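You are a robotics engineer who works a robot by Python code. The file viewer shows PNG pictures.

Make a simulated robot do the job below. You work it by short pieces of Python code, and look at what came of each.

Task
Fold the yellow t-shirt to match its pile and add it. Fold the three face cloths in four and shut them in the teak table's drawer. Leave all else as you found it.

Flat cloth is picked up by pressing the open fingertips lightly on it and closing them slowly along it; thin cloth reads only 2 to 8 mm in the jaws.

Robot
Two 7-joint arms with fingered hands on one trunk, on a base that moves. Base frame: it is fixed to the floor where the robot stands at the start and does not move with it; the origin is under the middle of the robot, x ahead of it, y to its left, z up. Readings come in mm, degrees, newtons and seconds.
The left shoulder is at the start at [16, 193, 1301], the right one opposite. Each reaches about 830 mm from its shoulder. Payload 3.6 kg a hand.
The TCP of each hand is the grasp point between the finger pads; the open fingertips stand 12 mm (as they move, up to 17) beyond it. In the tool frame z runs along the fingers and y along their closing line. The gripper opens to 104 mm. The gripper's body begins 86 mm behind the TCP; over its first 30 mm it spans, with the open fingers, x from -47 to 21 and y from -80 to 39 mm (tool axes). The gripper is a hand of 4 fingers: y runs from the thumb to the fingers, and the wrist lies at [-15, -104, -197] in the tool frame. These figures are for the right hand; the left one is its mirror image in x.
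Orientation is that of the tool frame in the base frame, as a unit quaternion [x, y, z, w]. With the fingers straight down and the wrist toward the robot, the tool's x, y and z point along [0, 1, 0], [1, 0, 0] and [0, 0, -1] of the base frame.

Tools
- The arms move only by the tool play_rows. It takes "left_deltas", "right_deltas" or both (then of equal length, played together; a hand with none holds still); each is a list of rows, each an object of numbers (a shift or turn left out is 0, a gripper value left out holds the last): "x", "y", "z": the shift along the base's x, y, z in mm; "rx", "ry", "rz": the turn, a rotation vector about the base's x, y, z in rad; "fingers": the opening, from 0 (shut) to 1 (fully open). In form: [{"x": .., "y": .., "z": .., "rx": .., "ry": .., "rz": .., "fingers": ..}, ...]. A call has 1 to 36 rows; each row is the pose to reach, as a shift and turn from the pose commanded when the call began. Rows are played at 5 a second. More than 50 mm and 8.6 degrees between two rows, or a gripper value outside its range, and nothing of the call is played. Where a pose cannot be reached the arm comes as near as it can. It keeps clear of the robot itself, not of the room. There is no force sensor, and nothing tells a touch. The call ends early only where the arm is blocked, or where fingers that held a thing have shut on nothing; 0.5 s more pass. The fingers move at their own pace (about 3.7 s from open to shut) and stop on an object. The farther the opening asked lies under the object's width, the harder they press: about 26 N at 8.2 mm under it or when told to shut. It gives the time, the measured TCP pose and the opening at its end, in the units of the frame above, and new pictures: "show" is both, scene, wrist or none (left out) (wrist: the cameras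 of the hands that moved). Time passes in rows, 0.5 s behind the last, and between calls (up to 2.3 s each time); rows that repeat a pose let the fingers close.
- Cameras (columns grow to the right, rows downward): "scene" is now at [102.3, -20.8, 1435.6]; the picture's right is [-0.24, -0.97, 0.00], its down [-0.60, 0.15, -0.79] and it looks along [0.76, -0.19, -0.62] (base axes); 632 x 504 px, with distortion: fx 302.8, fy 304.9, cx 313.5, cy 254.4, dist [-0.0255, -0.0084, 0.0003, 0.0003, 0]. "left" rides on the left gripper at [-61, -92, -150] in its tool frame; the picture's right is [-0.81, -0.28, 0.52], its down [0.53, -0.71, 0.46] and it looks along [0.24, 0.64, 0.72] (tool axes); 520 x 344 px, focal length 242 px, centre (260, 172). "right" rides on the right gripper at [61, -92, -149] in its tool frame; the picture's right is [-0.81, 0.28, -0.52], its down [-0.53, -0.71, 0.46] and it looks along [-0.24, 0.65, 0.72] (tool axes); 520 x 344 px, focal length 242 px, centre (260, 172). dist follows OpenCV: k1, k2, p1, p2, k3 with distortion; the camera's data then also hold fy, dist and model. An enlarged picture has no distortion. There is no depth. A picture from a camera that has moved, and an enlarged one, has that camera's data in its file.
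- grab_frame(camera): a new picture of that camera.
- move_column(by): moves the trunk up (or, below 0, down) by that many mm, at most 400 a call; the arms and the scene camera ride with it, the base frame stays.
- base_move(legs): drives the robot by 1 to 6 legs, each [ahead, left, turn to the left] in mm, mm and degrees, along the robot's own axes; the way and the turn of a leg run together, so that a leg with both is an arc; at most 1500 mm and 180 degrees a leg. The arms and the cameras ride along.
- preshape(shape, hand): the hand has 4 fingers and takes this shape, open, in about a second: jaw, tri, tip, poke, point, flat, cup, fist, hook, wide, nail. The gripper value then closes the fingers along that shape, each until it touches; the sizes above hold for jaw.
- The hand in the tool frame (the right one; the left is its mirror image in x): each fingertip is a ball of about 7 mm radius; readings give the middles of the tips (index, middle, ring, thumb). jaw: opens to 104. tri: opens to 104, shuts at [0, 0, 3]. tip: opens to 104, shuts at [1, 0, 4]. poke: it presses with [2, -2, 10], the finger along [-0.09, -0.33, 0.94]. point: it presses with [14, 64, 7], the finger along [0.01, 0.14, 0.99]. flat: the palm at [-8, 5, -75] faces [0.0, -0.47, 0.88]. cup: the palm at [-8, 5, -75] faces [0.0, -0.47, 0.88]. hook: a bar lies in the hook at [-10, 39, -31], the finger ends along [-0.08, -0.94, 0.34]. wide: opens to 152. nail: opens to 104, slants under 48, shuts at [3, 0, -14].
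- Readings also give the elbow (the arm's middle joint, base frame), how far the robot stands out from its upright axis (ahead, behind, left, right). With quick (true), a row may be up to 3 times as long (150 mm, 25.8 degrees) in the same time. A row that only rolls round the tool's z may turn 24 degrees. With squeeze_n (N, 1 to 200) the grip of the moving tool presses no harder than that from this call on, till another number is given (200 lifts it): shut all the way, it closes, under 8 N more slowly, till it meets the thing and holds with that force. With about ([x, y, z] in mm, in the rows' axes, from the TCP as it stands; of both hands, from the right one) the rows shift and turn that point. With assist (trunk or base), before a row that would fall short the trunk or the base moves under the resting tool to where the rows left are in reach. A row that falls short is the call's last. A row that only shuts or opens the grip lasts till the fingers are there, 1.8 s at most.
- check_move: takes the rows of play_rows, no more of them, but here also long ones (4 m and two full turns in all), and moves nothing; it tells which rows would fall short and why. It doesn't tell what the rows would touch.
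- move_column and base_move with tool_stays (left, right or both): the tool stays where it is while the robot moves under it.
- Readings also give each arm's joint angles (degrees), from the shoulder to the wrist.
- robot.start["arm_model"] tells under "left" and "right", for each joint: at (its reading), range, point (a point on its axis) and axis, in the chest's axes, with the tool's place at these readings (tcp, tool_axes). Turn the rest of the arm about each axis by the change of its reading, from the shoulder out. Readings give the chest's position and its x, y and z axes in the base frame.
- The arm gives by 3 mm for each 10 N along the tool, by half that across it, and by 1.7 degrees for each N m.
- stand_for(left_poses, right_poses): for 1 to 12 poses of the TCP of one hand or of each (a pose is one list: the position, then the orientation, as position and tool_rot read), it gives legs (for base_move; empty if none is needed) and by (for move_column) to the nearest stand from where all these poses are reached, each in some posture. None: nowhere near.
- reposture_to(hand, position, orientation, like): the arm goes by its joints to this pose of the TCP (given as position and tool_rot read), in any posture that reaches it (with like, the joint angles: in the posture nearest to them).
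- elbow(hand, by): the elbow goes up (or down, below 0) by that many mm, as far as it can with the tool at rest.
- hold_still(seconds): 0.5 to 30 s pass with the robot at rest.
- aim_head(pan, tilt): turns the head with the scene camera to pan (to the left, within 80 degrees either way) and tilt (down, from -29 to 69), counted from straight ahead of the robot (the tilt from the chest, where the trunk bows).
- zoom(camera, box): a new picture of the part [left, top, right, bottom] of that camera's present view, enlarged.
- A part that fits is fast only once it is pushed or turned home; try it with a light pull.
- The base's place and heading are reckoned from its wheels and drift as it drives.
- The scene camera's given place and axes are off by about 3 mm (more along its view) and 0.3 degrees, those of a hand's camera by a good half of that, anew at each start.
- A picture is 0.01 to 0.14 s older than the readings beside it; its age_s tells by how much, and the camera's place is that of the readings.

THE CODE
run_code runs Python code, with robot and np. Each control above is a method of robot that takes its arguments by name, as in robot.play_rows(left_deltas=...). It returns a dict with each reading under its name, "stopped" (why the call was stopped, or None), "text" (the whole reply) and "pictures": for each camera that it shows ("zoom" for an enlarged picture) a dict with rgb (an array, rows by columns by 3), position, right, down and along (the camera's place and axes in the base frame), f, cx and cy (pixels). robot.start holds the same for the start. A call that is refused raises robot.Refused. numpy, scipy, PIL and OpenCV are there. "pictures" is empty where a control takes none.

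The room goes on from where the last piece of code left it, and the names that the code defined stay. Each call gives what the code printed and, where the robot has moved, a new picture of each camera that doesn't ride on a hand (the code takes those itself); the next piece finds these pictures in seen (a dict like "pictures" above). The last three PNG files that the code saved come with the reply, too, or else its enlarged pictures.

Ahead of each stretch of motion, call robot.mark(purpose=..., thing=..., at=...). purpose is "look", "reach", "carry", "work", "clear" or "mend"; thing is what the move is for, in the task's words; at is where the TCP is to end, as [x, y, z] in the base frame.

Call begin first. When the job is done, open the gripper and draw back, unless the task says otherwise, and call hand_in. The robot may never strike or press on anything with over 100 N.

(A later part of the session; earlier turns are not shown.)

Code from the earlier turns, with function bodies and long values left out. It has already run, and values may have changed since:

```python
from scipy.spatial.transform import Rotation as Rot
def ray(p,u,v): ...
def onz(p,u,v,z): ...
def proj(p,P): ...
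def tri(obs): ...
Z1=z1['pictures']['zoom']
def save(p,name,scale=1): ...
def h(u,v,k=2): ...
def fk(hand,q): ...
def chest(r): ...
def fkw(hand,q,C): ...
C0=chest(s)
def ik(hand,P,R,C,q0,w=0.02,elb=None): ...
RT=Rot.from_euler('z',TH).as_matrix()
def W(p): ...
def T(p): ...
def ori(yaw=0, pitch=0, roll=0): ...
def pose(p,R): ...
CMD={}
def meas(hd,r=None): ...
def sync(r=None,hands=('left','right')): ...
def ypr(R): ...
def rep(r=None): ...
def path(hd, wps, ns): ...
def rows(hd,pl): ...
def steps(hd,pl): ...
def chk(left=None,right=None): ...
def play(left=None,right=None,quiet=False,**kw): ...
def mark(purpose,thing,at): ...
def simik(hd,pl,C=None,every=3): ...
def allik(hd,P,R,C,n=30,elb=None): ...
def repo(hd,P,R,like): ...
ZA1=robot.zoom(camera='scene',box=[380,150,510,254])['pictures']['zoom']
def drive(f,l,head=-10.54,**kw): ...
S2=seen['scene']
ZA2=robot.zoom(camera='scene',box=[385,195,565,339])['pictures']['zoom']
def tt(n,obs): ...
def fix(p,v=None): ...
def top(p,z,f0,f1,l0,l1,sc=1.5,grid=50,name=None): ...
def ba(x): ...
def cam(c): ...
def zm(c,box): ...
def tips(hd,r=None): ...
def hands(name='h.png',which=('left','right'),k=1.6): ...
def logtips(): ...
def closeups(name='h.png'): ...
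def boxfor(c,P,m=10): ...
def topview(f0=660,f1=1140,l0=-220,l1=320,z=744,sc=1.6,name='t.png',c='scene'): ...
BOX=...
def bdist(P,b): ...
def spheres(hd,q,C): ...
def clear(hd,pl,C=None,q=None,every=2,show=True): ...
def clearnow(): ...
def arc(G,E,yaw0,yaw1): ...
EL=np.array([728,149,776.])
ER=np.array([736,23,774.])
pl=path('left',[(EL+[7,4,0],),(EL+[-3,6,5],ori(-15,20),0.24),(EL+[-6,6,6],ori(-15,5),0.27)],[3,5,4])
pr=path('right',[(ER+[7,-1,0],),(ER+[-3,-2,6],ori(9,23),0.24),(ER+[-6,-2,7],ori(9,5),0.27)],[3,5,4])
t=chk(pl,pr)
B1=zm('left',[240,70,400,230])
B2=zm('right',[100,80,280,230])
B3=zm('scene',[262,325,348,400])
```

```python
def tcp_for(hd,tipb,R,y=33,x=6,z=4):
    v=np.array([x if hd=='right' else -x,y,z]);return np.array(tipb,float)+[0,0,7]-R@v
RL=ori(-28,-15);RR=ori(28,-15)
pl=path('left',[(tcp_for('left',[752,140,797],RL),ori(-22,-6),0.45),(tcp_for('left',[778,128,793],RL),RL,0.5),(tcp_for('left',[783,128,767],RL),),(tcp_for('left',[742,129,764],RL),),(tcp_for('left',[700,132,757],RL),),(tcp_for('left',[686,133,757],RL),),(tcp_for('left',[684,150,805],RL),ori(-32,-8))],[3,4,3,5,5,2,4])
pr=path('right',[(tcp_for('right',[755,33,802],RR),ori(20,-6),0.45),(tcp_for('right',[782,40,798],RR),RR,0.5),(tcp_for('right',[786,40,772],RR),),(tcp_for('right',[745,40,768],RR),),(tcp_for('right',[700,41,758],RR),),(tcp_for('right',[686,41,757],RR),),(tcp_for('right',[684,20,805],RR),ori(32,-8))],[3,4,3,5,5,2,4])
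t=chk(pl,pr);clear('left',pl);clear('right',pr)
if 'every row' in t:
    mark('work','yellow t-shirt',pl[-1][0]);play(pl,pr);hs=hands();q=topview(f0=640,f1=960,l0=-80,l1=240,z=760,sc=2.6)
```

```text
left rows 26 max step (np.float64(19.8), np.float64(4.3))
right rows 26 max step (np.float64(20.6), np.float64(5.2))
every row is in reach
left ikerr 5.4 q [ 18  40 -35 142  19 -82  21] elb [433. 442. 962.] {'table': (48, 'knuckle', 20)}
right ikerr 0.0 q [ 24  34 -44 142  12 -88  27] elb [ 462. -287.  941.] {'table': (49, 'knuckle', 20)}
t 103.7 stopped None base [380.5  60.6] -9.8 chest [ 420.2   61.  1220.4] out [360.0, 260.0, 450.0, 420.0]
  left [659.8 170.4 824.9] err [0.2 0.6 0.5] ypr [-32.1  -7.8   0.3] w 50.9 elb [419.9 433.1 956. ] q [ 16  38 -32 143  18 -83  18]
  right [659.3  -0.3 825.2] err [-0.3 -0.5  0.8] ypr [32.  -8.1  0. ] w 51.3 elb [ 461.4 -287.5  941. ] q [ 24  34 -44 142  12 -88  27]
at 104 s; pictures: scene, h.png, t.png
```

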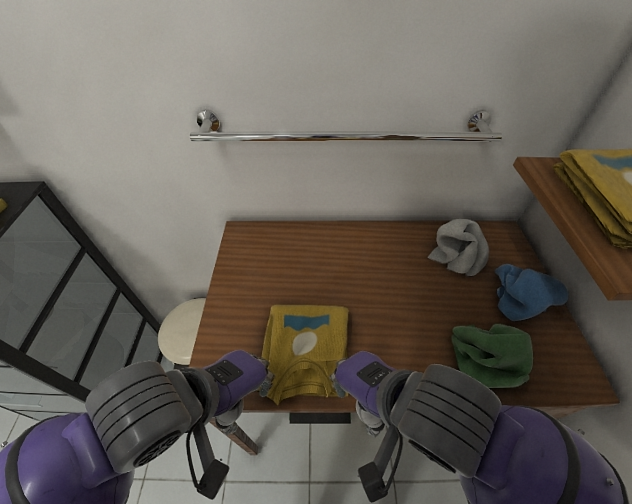

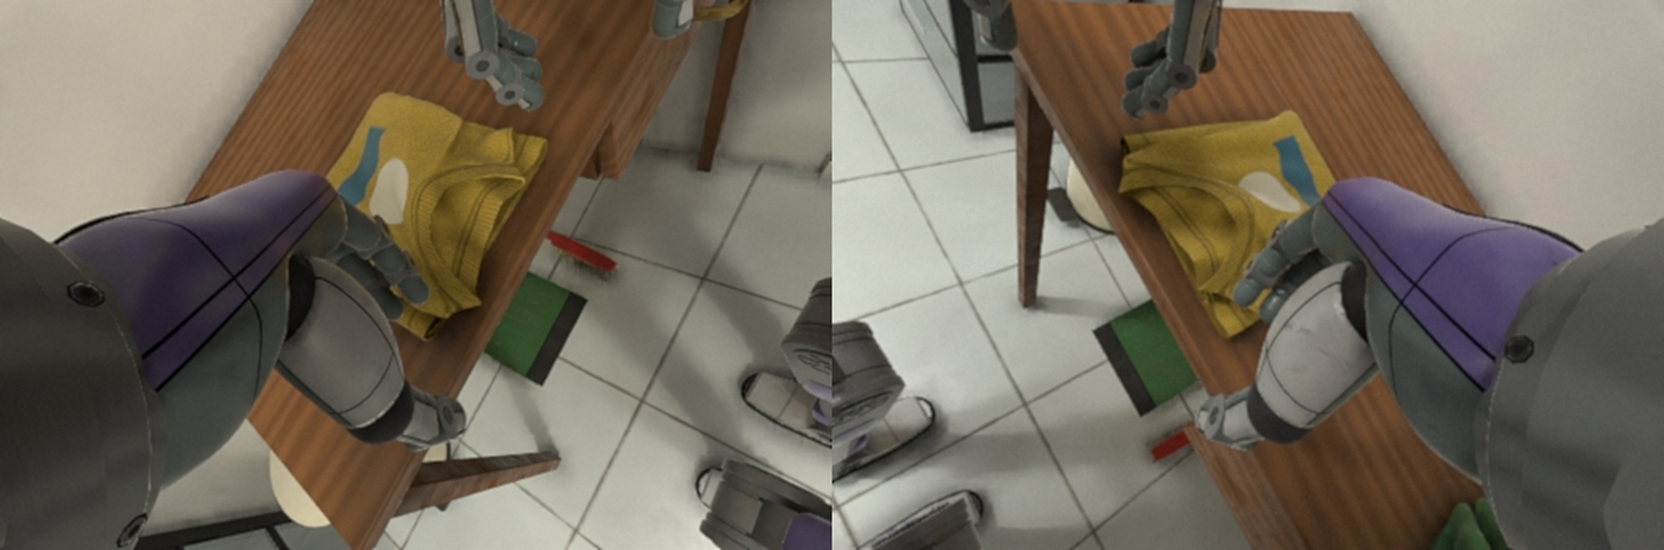

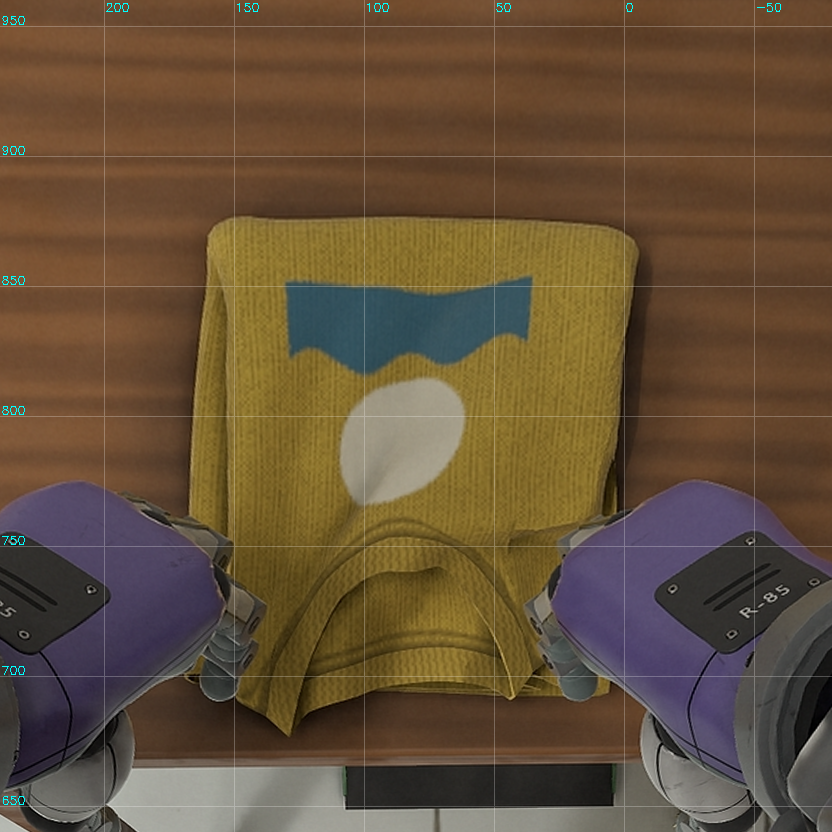

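```python
B1=zm('left',[190,50,360,220]);B2=zm('right',[165,55,335,220]);B3=zm('scene',[535,135,632,260])
save(B1,'a.png',2);save(B2,'b.png',2);save(B3,'c.png',1.5)
```

```text
at 104 s; pictures: a.png, b.png, c.png
```

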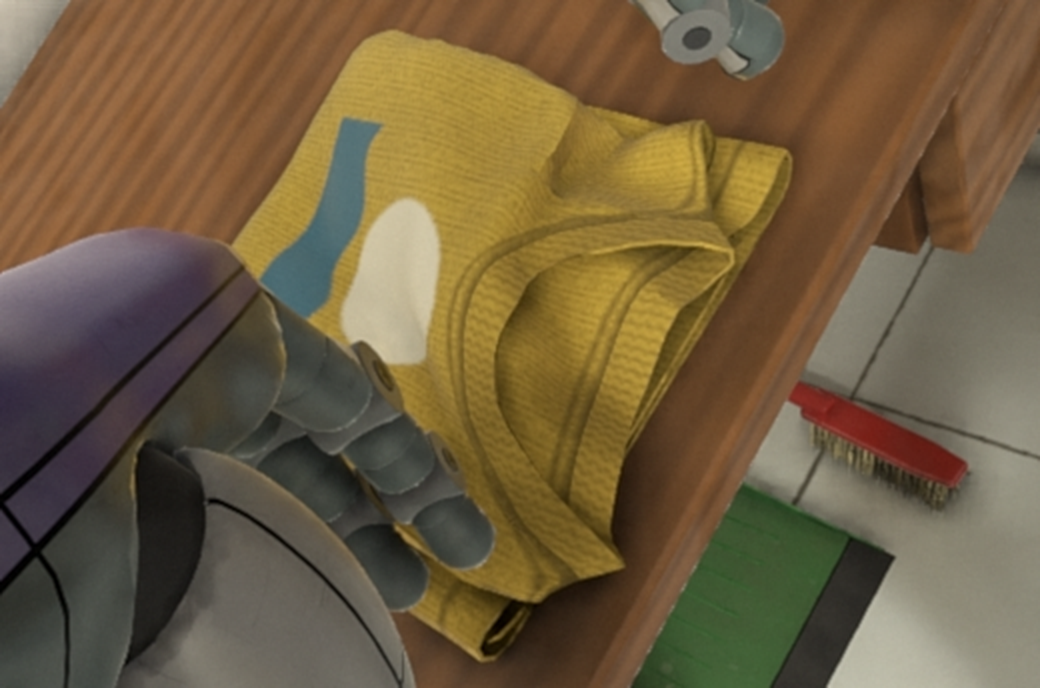

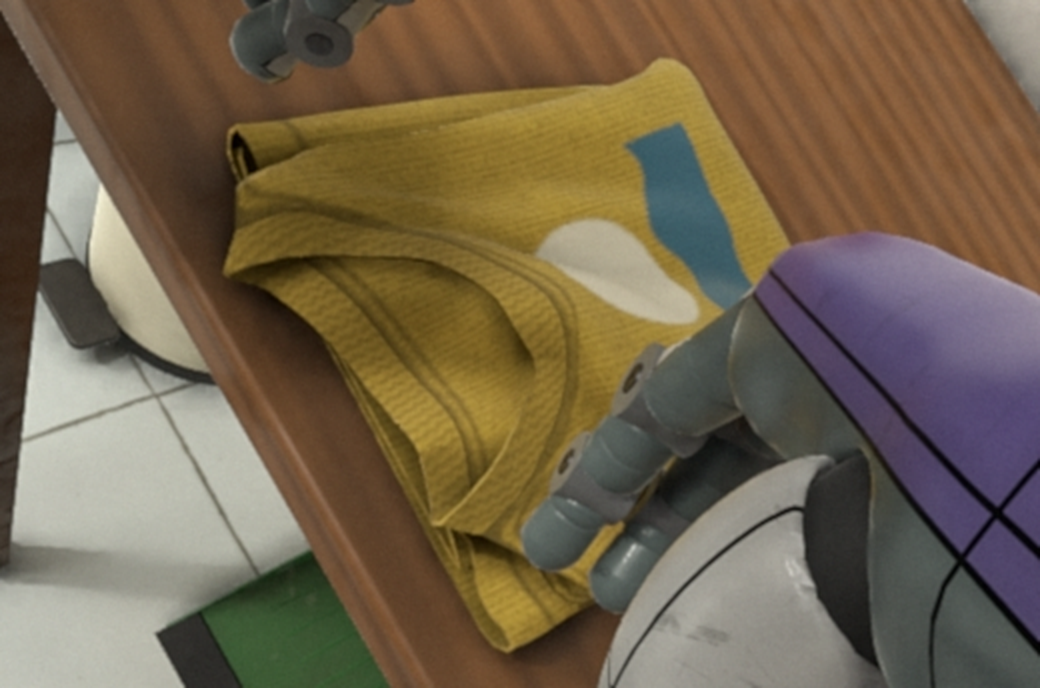

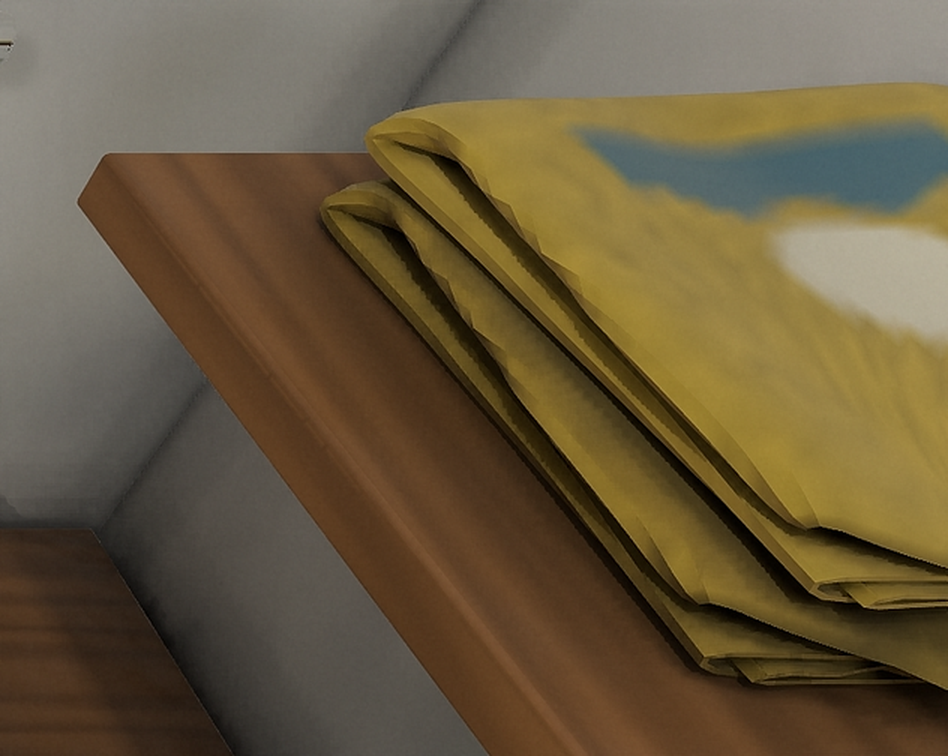

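```python
tt('blue near R',[(B1,*h(382,123)),(topview(f0=640,f1=960,l0=-80,l1=240,z=760,name=None),*proj(q,W([829,37,760]))[0])])
G=np.array([854,80,754.])
pr=path('right',[([760,40,835],ori(16,-6),0.45),(G+[0,0,52],ori(0,-6),0.45),(G+[0,0,8],),(G,)],[6,6,5,2])
pl=path('left',[([700,270,870],ori(-35,0),0.5),([720,330,900],ori(-35,10),0.5)],[9,10])
t=chk(pl,pr);clear('left',pl);clear('right',pr)
if 'every row' in t:
    mark('reach','yellow t-shirt',G);play(pl,pr);print(tips('right'));hs=hands();_=closeups('c.png')
```

```text
blue near R [818.3  38.2 781.1] [0.2 0.2]
left rows 19 max step (np.float64(15.7), np.float64(1.0))
right rows 19 max step (np.float64(22.7), np.float64(2.7))
every row is in reach
left ikerr 9.4 q [ 37 102 -54 136  19 -11  54] elb [ 440.  564. 1256.] {}
right ikerr 0.0 q [ 44   5 -44  92  -5 -81  45] elb [ 565. -135.  924.] {'table': (33, 'knuckle', 18)}
t 108.0 stopped None base [380.6  60.6] -9.8 chest [ 420.1   61.  1220.6] out [540.0, 260.0, 550.0, 280.0]
  left [720.  330.6 900.7] err [-0.   0.6  0.7] ypr [-35.1  10.2   0.1] w 50.9 elb [ 351.8  536.4 1107. ] q [-24  63  28 136  68 -40 -10]
  right [854.3  79.8 755.7] err [ 0.3 -0.2  1.7] ypr [-0.  -6.2 -0.3] w 46.4 elb [ 581.3 -150.2  933. ] q [ 47   8 -49  92  -1 -82  50]
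[[885.   86.4 748.1]
 [883.8  68.5 748.5]
 [885.5  52.8 751.6]
 [823.1  79.2 755.5]]
at 108 s; pictures: scene, h.png, c.png
```

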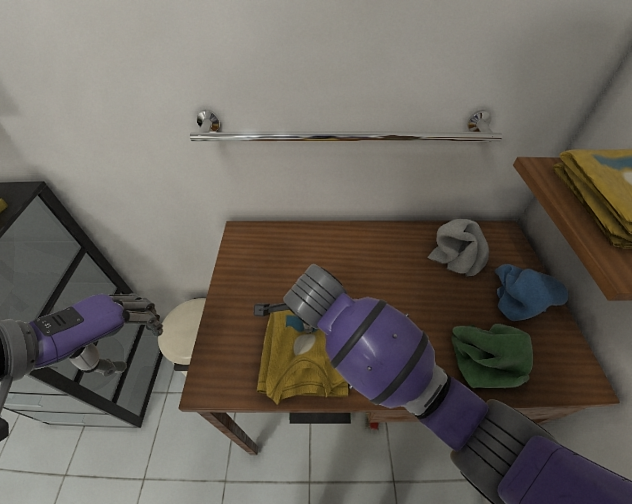

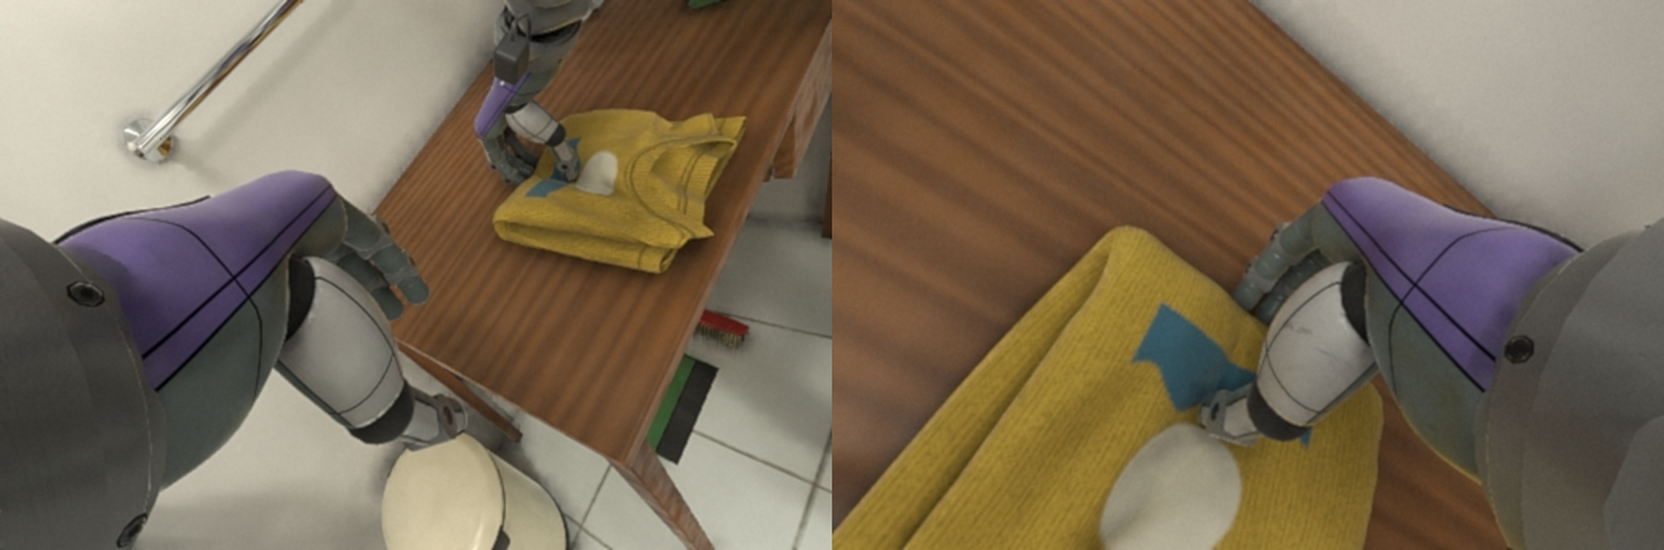

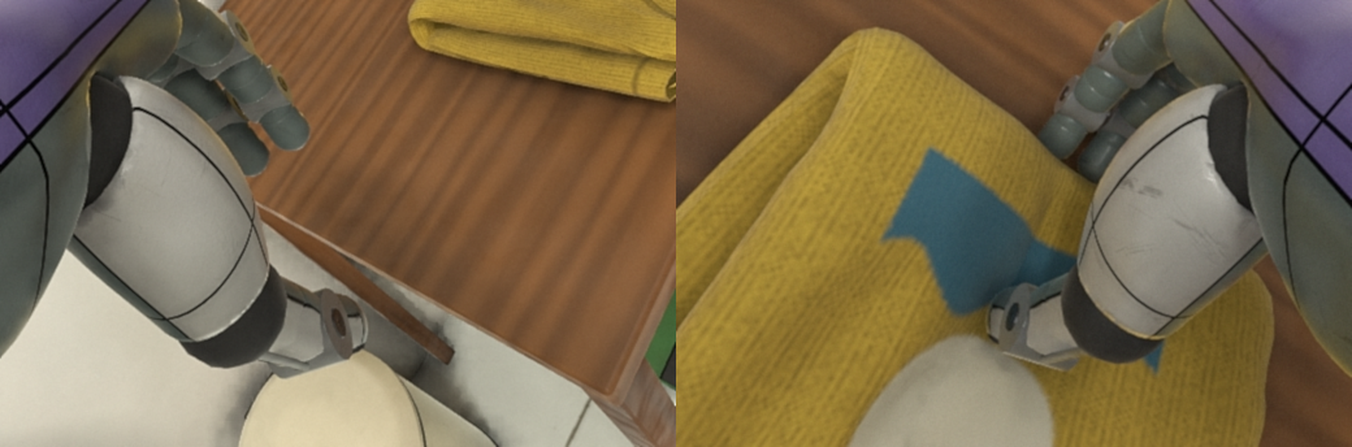

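```python
G2=np.array([833,80,752.])
pr=path('right',[(G2,ori(0,-5),0.0),(None,None,0.0)],[11,2])
mark('reach','yellow t-shirt',G2);play(None,pr);print(tips('right'))
a=zm('left',[280,40,480,200]);b=zm('right',[160,130,320,310]);save(np.hstack([a['rgb'],b['rgb']]),'c.png',1.5)
pr=path('right',[(G2+[-8,0,40],ori(0,0)),(G2+[-35,0,95],ori(0,6))],[5,5])
mark('carry','yellow t-shirt',pr[-1][0]);play(None,pr)
a=zm('left',[260,0,490,200]);b=cam('right');save(np.hstack([a['rgb'],b['rgb']]),'h.png',1.5)
```

```text
t 111.5 stopped None base [380.6  60.6] -9.8 chest [ 419.9   61.  1220.6] out [510.0, 260.0, 550.0, 290.0]
  left [719.8 330.4 900.7] err [-0.2  0.4  0.7] ypr [-35.1  10.2   0.1] w 50.9 elb [ 351.8  536.4 1107. ] q [-24  63  28 136  68 -40 -10]
  right [833.8  79.8 754.7] err [ 0.8 -0.2  2.7] ypr [ 0.1 -4.9 -0.2] w 6.5 elb [ 565.3 -157.2  926. ] q [ 44   9 -50  97  -4 -82  52]
[[844.6  81.8 749.9]
 [844.6  67.8 750.6]
 [840.5  51.6 753.5]
 [830.3  81.  754.2]]
t 113.9 stopped None base [380.6  60.6] -9.8 chest [ 420.3   61.  1220.1] out [470.0, 260.0, 550.0, 310.0]
  left [720.  330.4 900.8] err [0.  0.4 0.8] ypr [-35.1  10.2   0.1] w 50.9 elb [ 351.8  536.4 1106. ] q [-24  63  28 136  68 -40 -10]
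  right [797.5  78.9 848.5] err [-0.5 -1.1  1.5] ypr [ 0.1  5.7 -0.1] w 5.7 elb [ 553.1 -173.8  922. ] q [ 42  12 -55 120 -14 -96  54]
at 114 s; pictures: scene, c.png, h.png
```

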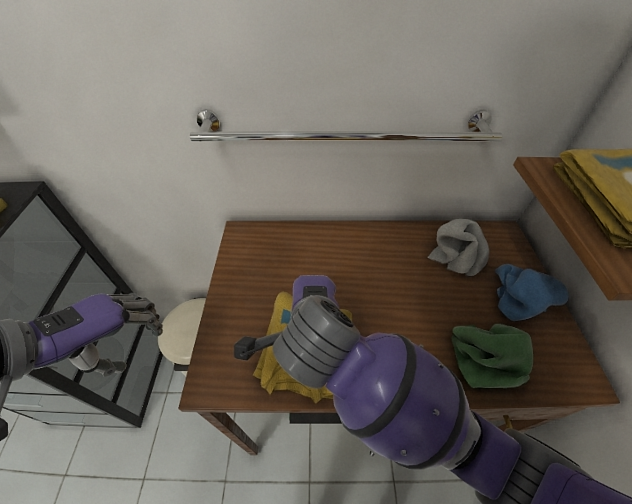

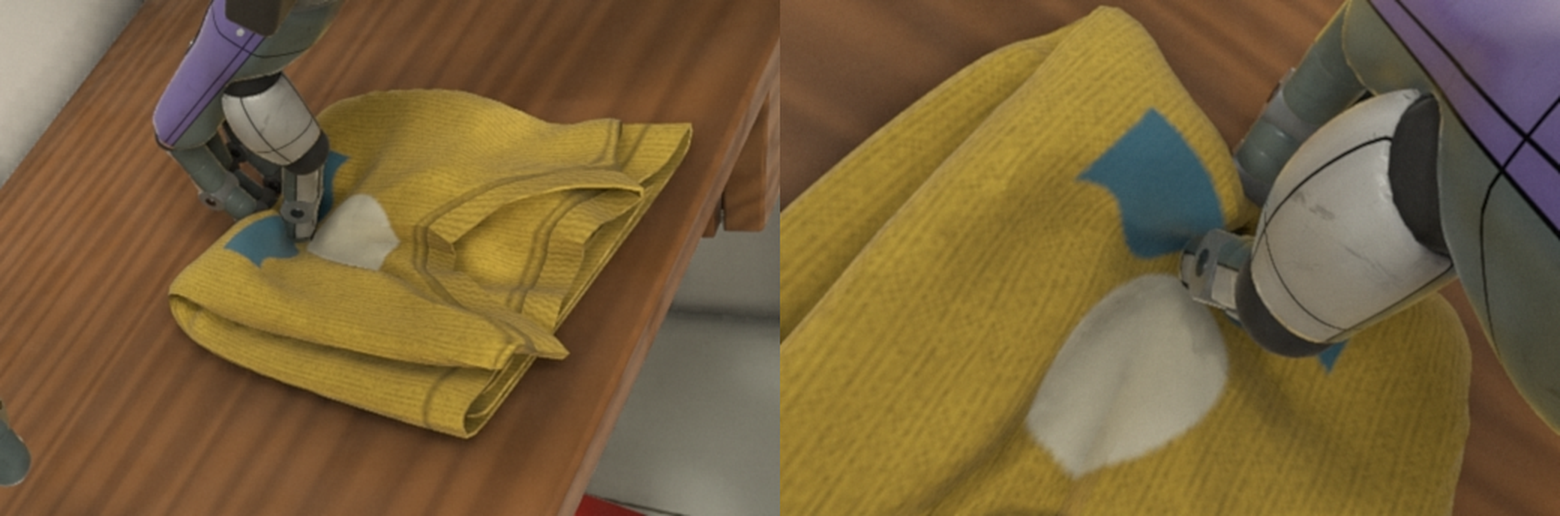

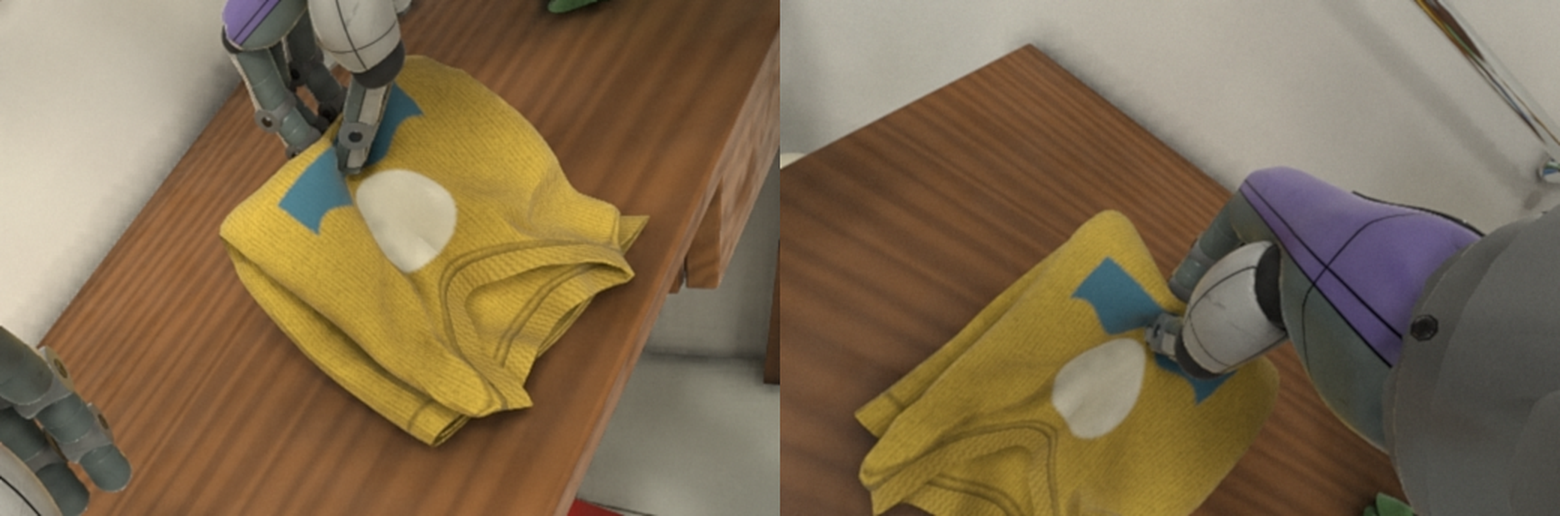

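```python
def chest_at(f,l,head=-10.54,hi=True):
    c,A=C0;Rz=Rot.from_euler('z',head+0.1,degrees=True).as_matrix();return W([f,l,0])+Rz@c,Rz@A
for (f,l,hd_) in [(380,-120,-10.5),(380,-170,-10.5),(380,-100,-25),(420,-80,-30)]:
    CC=chest_at(f,l,hd_);print('---',f,l,hd_)
    q=np.array([60,15,-20,100,0,-90,0.])
    for P,R_ in [([800,-412,1270],ori(-5,22)),([870,-412,1180],ori(-3,8)),([950,-412,1092],ori(0,-3))]:
        b,q=clear('right',[(np.array(P,float),R_,0)],CC,q)
```

```text
--- 380 -120 -10.5
right ikerr 0.0 q [  53   43    5  137   43 -113   30] elb [ 571. -528. 1155.] {'wallR': (-72, 'elbow', 0)}
right ikerr 0.0 q [  51   39   -6  117   38 -104   23] elb [ 578. -508. 1136.] {'wallR': (-60, 'elbow', 0)}
right ikerr 0.0 q [ 58  32 -16  88  34 -93  12] elb [ 615. -471. 1141.] {'pile': (39, 'knuckle', 0), 'wallR': (-23, 'elbow', 0)}
--- 380 -170 -10.5
right ikerr 0.0 q [  62   47  -11  140   43 -113   44] elb [ 585. -585. 1186.] {'wallR': (-72, 'elbow', 0)}
right ikerr 0.0 q [  58   42  -20  120   40 -103   36] elb [ 589. -565. 1160.] {'wallR': (-72, 'elbow', 0)}
right ikerr 0.0 q [ 62  34 -28  90  37 -92  23] elb [ 622. -524. 1155.] {'pile': (39, 'knuckle', 0), 'wallR': (-72, 'elbow', 0)}
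--- 380 -100 -25
right ikerr 0.0 q [  61   19   -1  126   29 -113   12] elb [ 561. -448. 1135.] {'wallR': (0, 'elbow', 0)}
right ikerr 0.0 q [  60   16   -9  104   26 -104    7] elb [ 567. -432. 1128.] {'wallR': (16, 'elbow', 0)}
right ikerr 0.0 q [ 68  10 -15  69  23 -90  -2] elb [ 601. -406. 1158.] {'pile': (39, 'knuckle', 0), 'wallR': (31, 'wrist', 0)}
--- 420 -80 -30
right ikerr 0.0 q [  60   21   -1  128   36 -113   13] elb [ 563. -451. 1134.] {'wallR': (-3, 'elbow', 0)}
right ikerr 0.0 q [  59   18  -11  107   31 -105    7] elb [ 571. -433. 1125.] {'wallR': (15, 'elbow', 0)}
right ikerr 0.0 q [ 66  11 -18  75  27 -92  -2] elb [ 607. -406. 1148.] {'pile': (39, 'knuckle', 0), 'wallR': (31, 'wrist', 0)}
at 114 s; pictures: none, as the robot has not moved
```

```python
def seq(P0,R0,wps,n=6):
    sv=CMD['right'];CMD['right']=[np.array(P0,float),R0,0.];o=path('right',wps,[n]*len(wps));CMD['right']=sv;return o
for (f,l,hd_) in [(360,-40,-32),(380,-70,-30),(400,-40,-38),(340,-100,-25)]:
    CC=chest_at(f,l,hd_);print('---',f,l,hd_)
    Rz=Rot.from_euler('z',-9.8-hd_,degrees=True).as_matrix()
    Ph=np.array([750,-412,1225.]);Rh=ori(-8,22)
    P1=Rz@(Ph-[f,l,0])+[380.6,60.6,-88];R1=Rz@Rh;print('before',P1,ypr(R1))
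    b,q=clear('right',path('right',[(P1,R1)],[12]))
    b,q=clear('right',[(Ph,Rh,0)],CC,q)
    b,q=clear('right',seq(Ph,Rh,[([850,-412,1185],ori(-5,10)),([950,-412,1092],ori(0,-3))]),CC,q)
```

```text
--- 360 -40 -32
before [ 882.2 -136.5 1137. ] [14.2 22.   0. ]
right ikerr 0.0 q [ 64  39  -6 133  45 -97  25] elb [ 621. -324. 1043.] {'shelf': (29, 'elbow', 11)}
right ikerr 0.0 q [ 54  38 -11 124  43 -92  22] elb [ 415. -470. 1139.] {'wallR': (-22, 'elbow', 0)}
right ikerr 0.0 q [ 85   8 -32  37  39 -72 -10] elb [ 579. -364. 1240.] {'pile': (39, 'knuckle', 11), 'wallR': (-18, 'elbow', 0)}
--- 380 -70 -30
before [ 845.9 -132.6 1137. ] [12.2 22.   0. ]
right ikerr 12.2 q [  62   25    3  141   37 -113   18] elb [ 638. -260. 1005.] {'shelf': (16, 'elbow', 11)}
right ikerr 0.0 q [  50   24    0  133   34 -107   15] elb [ 481. -445. 1100.] {'wallR': (3, 'elbow', 0)}
right ikerr 0.0 q [ 74   9 -20  59  28 -84  -5] elb [ 591. -389. 1185.] {'pile': (39, 'knuckle', 11), 'wallR': (4, 'elbow', 0)}
--- 400 -40 -38
before [ 864.8 -101.9 1137. ] [20.2 22.   0. ]
right ikerr 0.0 q [ 65  37  -8 136  47 -98  25] elb [ 630. -312. 1039.] {'shelf': (20, 'elbow', 11)}
right ikerr 0.0 q [ 54  36 -12 127  45 -93  21] elb [ 420. -467. 1136.] {'wallR': (-19, 'elbow', 0)}
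right ikerr 0.0 q [ 80   8 -34  49  41 -76  -6] elb [ 581. -378. 1217.] {'pile': (39, 'knuckle', 11), 'wallR': (-17, 'elbow', 0)}
--- 340 -100 -25
before [ 858.1 -133.  1137. ] [ 7.2 22.   0. ]
right ikerr 5.8 q [  63   29   -4  140   34 -110   25] elb [ 637. -281. 1019.] {'shelf': (13, 'elbow', 11)}
right ikerr 0.0 q [  52   29   -7  131   31 -104   23] elb [ 467. -485. 1115.] {'wallR': (-37, 'elbow', 0)}
right ikerr 0.0 q [ 77  10 -24  52  30 -79  -1] elb [ 582. -407. 1204.] {'pile': (39, 'knuckle', 11), 'wallR': (-34, 'elbow', 0)}
at 114 s; pictures: none, as the robot has not moved
```

```python
res=[]
Ph=np.array([760,-412,1215.]);Rh=ori(-8,20)
for f in (380,420):
  for l in (-40,0,40):
    for hd_ in (-25,-32,-40):
      CC=chest_at(f,l,hd_)
      q,e,pts_=ik('right',W(Ph),RT@Rh,CC,[55,10,0,120,20,-100,10],w=0.001,elb=W([f+200,-250,950]))
      b,q2=clear('right',[(Ph,Rh,0)]+seq(Ph,Rh,[([850,-412,1180],ori(-5,10)),([950,-412,1092],ori(0,-3))],4),CC,q,show=False)
      print(f,l,hd_,round(e,1),q.round().astype(int),q2.round().astype(int),b['wallR'],b['shelf'],b['pile'])
```

```text
380 -40 -25 0.2 [  49   17   14  130   28 -113   -1] [ 70  11  -5  62  20 -88 -13] (31, 'wrist', 8) (78, 'knuckle', 8) (39, 'knuckle', 8)
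380 -40 -32 0.2 [  53    4   11  125   19 -113  -10] [ 76   0  -1  50  13 -83 -18] (31, 'wrist', 8) (78, 'knuckle', 8) (39, 'knuckle', 8)
380 -40 -40 0.1 [  56  -12   12  119    8 -111  -23] [ 86 -11   7  29   4 -73 -24] (31, 'wrist', 8) (78, 'knuckle', 8) (39, 'knuckle', 8)
380 0 -25 0.1 [  51   15   21  124   27 -113  -10] [ 73  11   2  54  17 -86 -20] (31, 'wrist', 8) (78, 'knuckle', 8) (39, 'knuckle', 8)
380 0 -32 0.1 [  56    2   20  120   17 -113  -20] [ 81   1   7  40   8 -79 -25] (31, 'wrist', 8) (78, 'knuckle', 8) (39, 'knuckle', 8)
380 0 -40 0.1 [  59   -7   15  114   13 -109  -24] [ 94  -6   7  11   8 -64 -28] (35, 'wrist', 8) (79, 'knuckle', 8) (40, 'knuckle', 8)
380 40 -25 0.1 [  54   14   28  118   25 -113  -19] [ 78  12   8  44  13 -82 -28] (31, 'wrist', 8) (78, 'knuckle', 8) (39, 'knuckle', 8)
380 40 -32 0.1 [  58    5   24  113   19 -111  -24] [ 91   5   9  19   9 -69 -31] (31, 'wrist', 8) (78, 'knuckle', 8) (39, 'knuckle', 8)
380 40 -40 0.1 [  61   -2   18  107   18 -107  -26] [ 94  -2   5  11  11 -63 -31] (37, 'wrist', 6) (80, 'knuckle', 8) (41, 'knuckle', 8)
420 -40 -25 0.2 [  43   27   16  137   39 -113    8] [ 63  18 -10  76  28 -93  -6] (31, 'wrist', 8) (78, 'knuckle', 8) (39, 'knuckle', 8)
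420 -40 -32 0.2 [  48   17   10  132   33 -113    3] [ 68   8 -11  68  24 -90 -11] (31, 'wrist', 8) (78, 'knuckle', 8) (39, 'knuckle', 8)
420 -40 -40 0.2 [  52    4    6  126   25 -113   -7] [ 73  -4  -9  55  18 -86 -17] (31, 'wrist', 8) (78, 'knuckle', 8) (39, 'knuckle', 8)
420 0 -25 0.2 [  45   25   23  131   39 -113   -1] [ 65  18  -4  70  26 -92 -14] (31, 'wrist', 8) (78, 'knuckle', 8) (39, 'knuckle', 8)
420 0 -32 0.2 [  50   15   17  126   33 -113   -7] [ 71   8  -5  60  21 -88 -18] (31, 'wrist', 8) (78, 'knuckle', 8) (39, 'knuckle', 8)
420 0 -40 0.1 [  55    2   13  121   24 -113  -16] [ 78  -3  -1  46  14 -83 -24] (31, 'wrist', 8) (78, 'knuckle', 8) (39, 'knuckle', 8)
420 40 -25 0.1 [  47   24   29  124   38 -113  -10] [ 69  18   1  62  24 -90 -21] (31, 'wrist', 8) (78, 'knuckle', 8) (39, 'knuckle', 8)
420 40 -32 0.1 [  53   14   23  120   31 -113  -16] [ 75   9   2  51  18 -86 -26] (31, 'wrist', 8) (78, 'knuckle', 8) (39, 'knuckle', 8)
420 40 -40 0.1 [  59    0   21  114   20 -113  -26] [ 85  -2   7  32  10 -76 -31] (31, 'wrist', 8) (78, 'knuckle', 8) (39, 'knuckle', 8)
at 114 s; pictures: none, as the robot has not moved
```

```python
pr=path('right',[([790,72,930],ori(3,10)),([850,0,1115],ori(17,20))],[5,10])
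b,q=clear('right',pr);t=chk(None,pr)
if 'every row' in t:
    mark('carry','yellow t-shirt',pr[-1][0]);play(None,pr);hs=hands()
```

```text
right ikerr 0.0 q [  68   16  -25  138   23 -112   30] elb [ 672. -204. 1013.] {'shelf': (25, 'elbow', 14)}
right rows 15 max step (np.float64(24.7), np.float64(1.7))
every row is in reach
t 117.5 stopped None base [380.6  60.6] -9.8 chest [ 420.5   60.7 1220.1] out [510.0, 260.0, 550.0, 330.0]
  left [720.1 330.2 900.7] err [0.1 0.2 0.7] ypr [-35.1  10.2   0.1] w 50.9 elb [ 351.8  536.4 1106. ] q [-24  63  28 136  68 -40 -10]
  right [ 849.8   -1.  1115.9] err [-0.2 -1.   0.9] ypr [16.7 19.9  0.2] w 5.3 elb [ 672.2 -201.4 1013. ] q [  68   16  -24  138   23 -113   30]
at 117 s; pictures: scene, h.png
```

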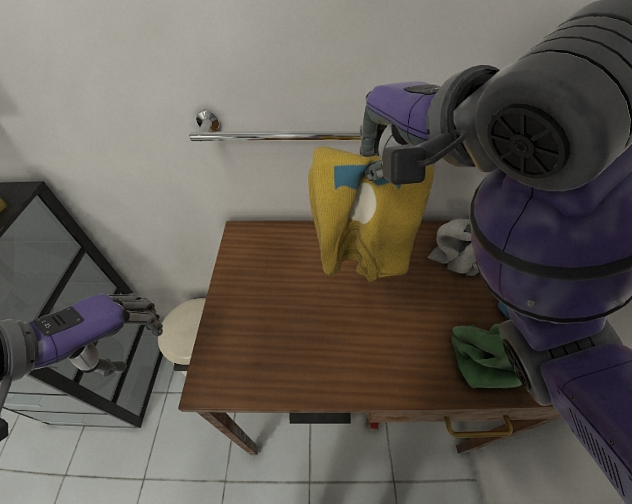

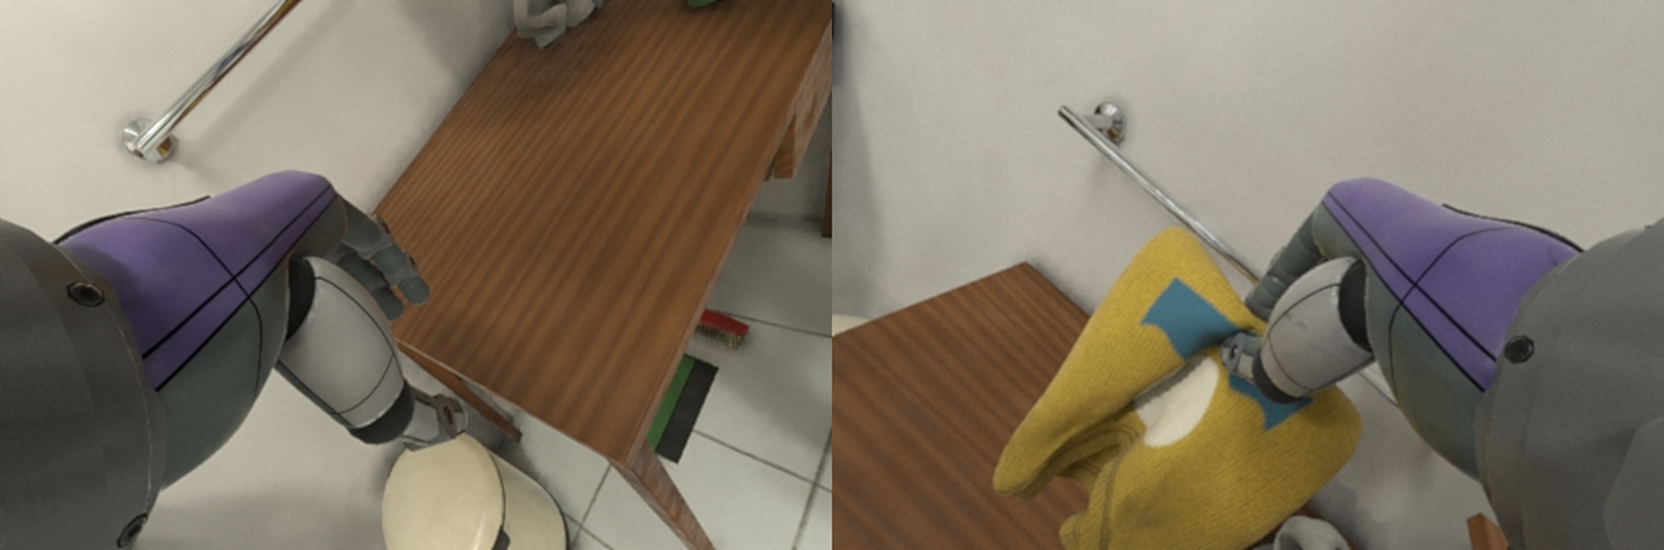

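```python
save(zm('scene',[290,130,450,290]),'a.png',1.5)
mark('carry','yellow t-shirt',[790,-240,1205])
r=robot.move_column(by=90);sync(r);rep();clearnow()
r=drive(400,30,-35);clearnow()
r=robot.aim_head(pan=-12,tilt=32);sync(r);hs=hands()
```

```text
t 121.5 stopped None base [380.6  60.6] -9.8 chest [ 365.3   60.2 1312.7] out [510.0, 260.0, 560.0, 340.0]
  left [720.2 330.3 988.9] err [0. 0. 0.] ypr [-35.  10.  -0.] w 50.9 elb [ 353.9  541.9 1191. ] q [-18  67   8 127  68 -41  -8]
  right [ 851.    -0.7 1203.2] err [0. 0. 0.] ypr [16.9 19.9 -0.3] w 5.3 elb [ 620.2 -206.  1114. ] q [  52   16  -25  127   22 -102   26]
left {}
right {}
t 123.3 stopped None base [401.   33.9] -34.4 chest [ 384.4   37.  1312.7] out [510.0, 260.0, 560.0, 340.0]
  left [819.8 134.9 990.6] err [0. 0. 0.] ypr [-59.6  10.3   0.1] w 50.9 elb [ 574.   479.1 1191. ] q [-18  67   8 127  68 -41  -8]
  right [ 800.7 -219.8 1205.9] err [0. 0. 0.] ypr [-7.5 20.2 -0.4] w 5.3 elb [ 507.7 -312.4 1115. ] q [  53   16  -25  127   22 -102   26]
left {}
right {}
at 125 s; pictures: scene, a.png, h.png
```

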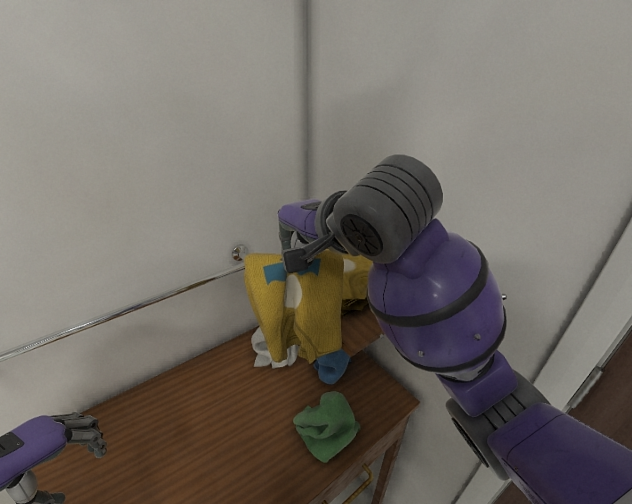

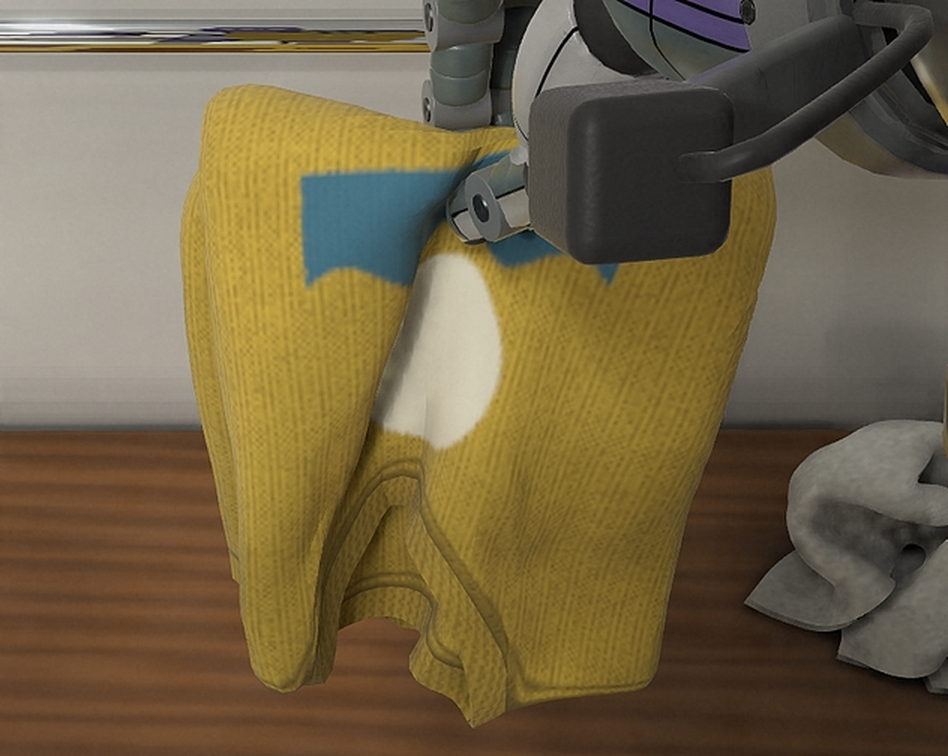

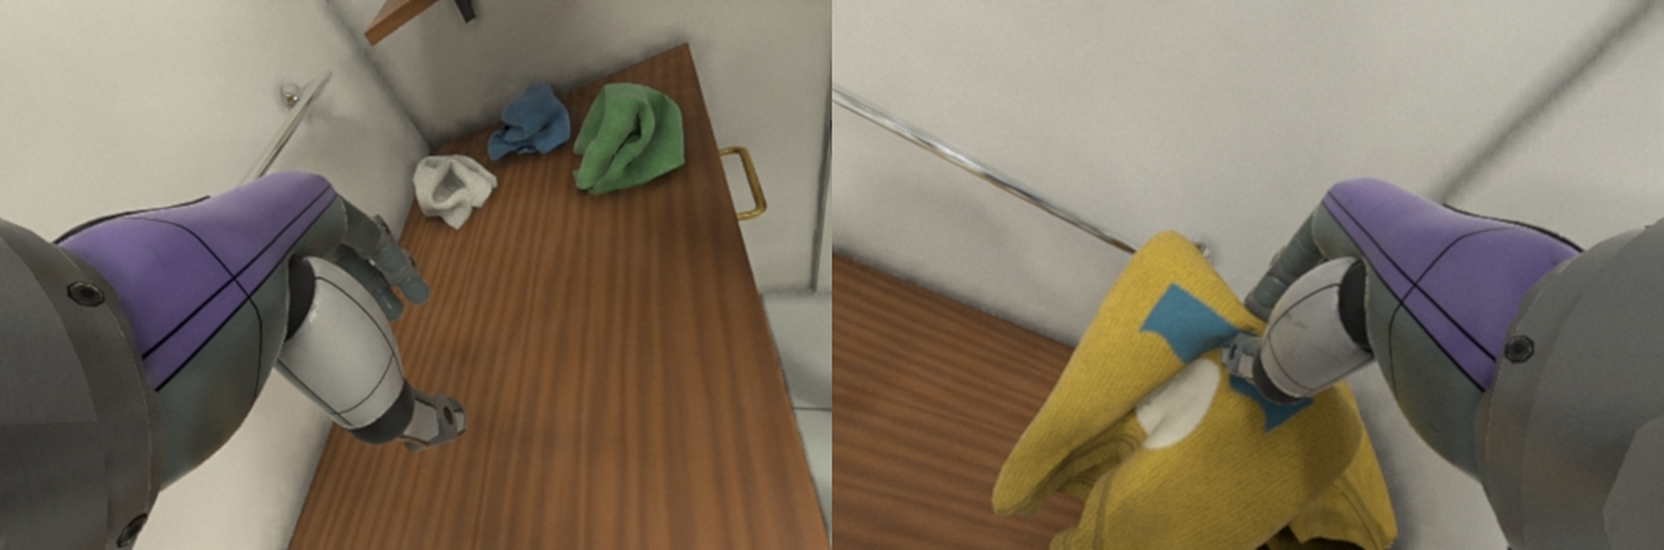

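```python
ZA1f,ZA2f=fix(ZA1),fix(ZA2)
tt('far left',[(ZA1f,112,101),(B3,367/1.5,138/1.5)]);tt('far left',[(ZA2f,137,124),(B3,367/1.5,138/1.5)])
tt('near left low',[(ZA1f,213,237),(B3,818/1.5,598/1.5)]);tt('near left top',[(ZA1f,202,209),(B3,812/1.5,528/1.5)])
tt('lower shirt near left',[(ZA1f,190,272),(B3,703/1.5,670/1.5)]);tt('lower shirt far left',[(ZA1f,105,135),(B3,321/1.5,212/1.5)])
tt('shelf fl',[(ZA1f,26,125),(B3,106/1.5,155/1.5)]);tt('print',[(ZA1f,181,97),(B3,572/1.5,127/1.5)])
tt('far right',[(ZA1f,343,79),(ZA2f,337,76)]);tt('near right',[(ZA1f,490,202),(ZA2f,556,231)])
for n,uv in dict(nkL=(296,232),nkR=(457,226)).items(): print(n,T(onz(ZA1f,*uv,1064)))
print('shelf nr',T(onz(ZA1f,586,330,1034)),T(onz(ZA1f,161,350,1034)))
S4=cam('scene');print('table FR now',T(onz(S4,420,402,741.5)),T(onz(hs[0],689/1.6,43/1.6,741.5)),' before',T(onz(fix(Z1),595,247,741.5)),T(onz(fix(S2),526,408,741.5)))
a=zm('scene',[230,230,400,380]);save(a,'a.png',1.5);HANG=a
tt('collar tip',[(S4,311,363),(hs[1],(1062-832)/1.6,540/1.6)]);tt('left sh',[(S4,275,361),(hs[1],(997-832)/1.6,507/1.6)]);tt('top left',[(S4,246,256),(hs[1],(1168-832)/1.6,231/1.6)])
```

```text
far left [ 968.8 -325.2 1068.8] [3.2 3.2]
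far left [ 979.  -332.7 1060.5] [1.4 1.4]
near left low [ 799.8 -332.5 1062.7] [1. 1.]
near left top [ 807.5 -326.1 1075.6] [1.2 1.2]
lower shirt near left [ 797.9 -323.4 1042.4] [1.1 1.1]
lower shirt far left [ 964.6 -323.2 1048.2] [2.8 2.8]
shelf fl [1001.2 -282.3 1041.7] [1.6 1.6]
print [ 956.8 -364.9 1077.3] [1.1 1.1]
far right [ 983.9 -481.2 1075.4] [1. 1.]
near right [ 814.4 -493.1 1071.5] [0.6 0.6]
nkL [ 801.9 -380.  1064. ]
nkR [ 802.8 -471.5 1064. ]
shelf nr [ 738.5 -520.2 1034. ] [ 733.9 -288.3 1034. ]
table FR now [ 684.8 -503.3  741.5] [ 681.  -496.3  741.5]  before [ 678.1 -500.9  741.5] [ 683.3 -503.2  741.5]
collar tip [ 774.4 -220.5 1011. ] [10.1 10.1]
left sh [ 770.6 -162.  1062.4] [0.7 0.7]
top left [ 845.1 -167.4 1216.3] [0. 0.]
at 125 s; pictures: a.png
```

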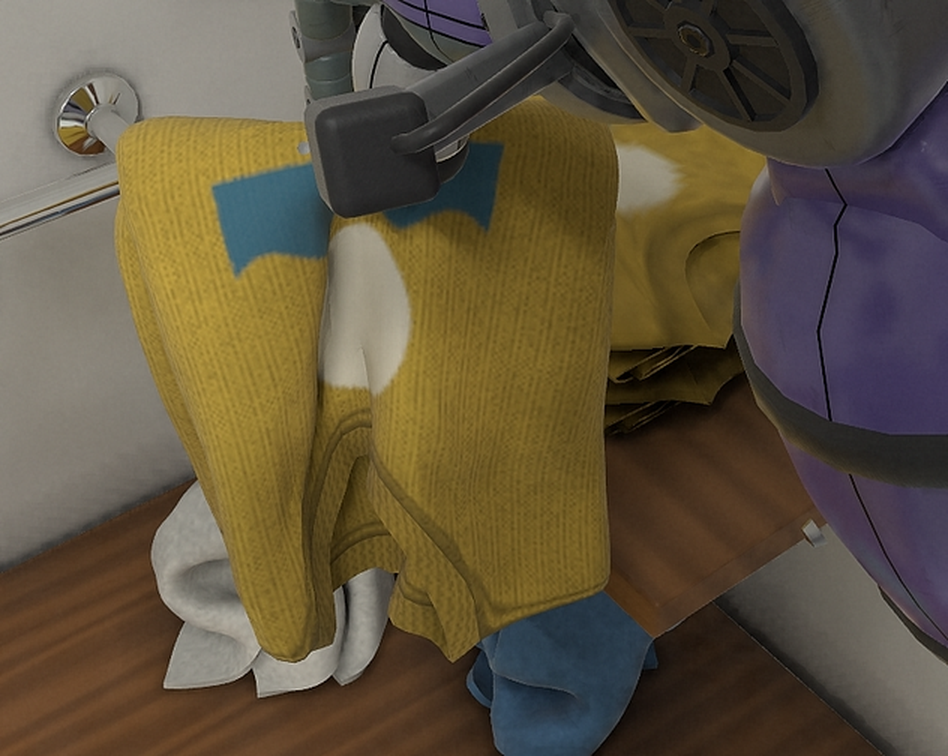

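```python
tt('shelf nl',[(ZA1f,161,350),(HANG,660/1.5,619/1.5)]);tt('neck L',[(ZA1f,296,232),(HANG,727/1.5,347/1.5)])
BOX['shelf']=([718,-545,1012],[1010,-282,1042]);BOX['pile']=([792,-497,1040],[985,-325,1080])
pr=path('right',[([762,-300,1218],ori(-6,20)),([752,-408,1218],ori(-3,20))],[5,6])
b,q=clear('right',pr);t=chk(None,pr)
full=path('right',[([762,-300,1218],ori(-6,20)),([752,-408,1218],ori(-3,20)),([850,-411,1185],ori(0,10)),([943,-411,1100],ori(2,-4))],[5,6,7,8])
b,q=clear('right',full);simik('right',full);t=chk(None,full)
```

```text
shelf nl [ 725.1 -283.8 1039.5] [0.4 0.4]
neck L [ 787.8 -372.1 1071.4] [0.3 0.3]
right ikerr 0.0 q [ 47  33   4 114  50 -93   0] elb [ 427. -382. 1128.] {'wallR': (44, 'wrist', 10)}
right rows 11 max step (np.float64(19.0), np.float64(0.5))
every row is in reach
right ikerr 0.0 q [ 86   9 -22  26  38 -72 -26] elb [ 592. -307. 1272.] {'pile': (42, 'knuckle', 25), 'wallR': (29, 'wrist', 25)}
0 [  52.   18.  -22.  129.   25. -103.   24.] 0.0 elb [ 498.5 -321.4 1114.5]
3 [  50.   24.  -12.  129.   34. -102.   19.] 0.0 elb [ 471.5 -346.  1115.9]
6 [ 48.  29.  -3. 124.  43. -97.  11.] 0.0 elb [ 444.7 -365.7 1118.6]
9 [ 47.  33.   3. 115.  49. -93.   1.] 0.0 elb [ 427.7 -380.8 1126.7]
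12 [ 51.  33.   0. 109.  50. -94.  -1.] 0.0 elb [ 440.2 -383.8 1138.3]
15 [ 58.  29.  -8.  96.  46. -91.  -5.] 0.0 elb [ 478.1 -375.3 1157.4]
18 [ 65.  24. -14.  81.  43. -88.  -9.] 0.0 elb [ 512.5 -362.8 1179.2]
21 [ 72.  19. -18.  65.  40. -85. -14.] 0.0 elb [ 543.  -346.9 1203.7]
24 [ 80.  13. -22.  41.  38. -77. -21.] 0.0 elb [ 576.9 -322.4 1242.6]
25 [ 86.   9. -22.  26.  38. -72. -25.] 0.0 elb [ 592.3 -307.8 1271.7]
right rows 26 max step (np.float64(23.5), np.float64(1.8))
every row is in reach
at 125 s; pictures: scene
```

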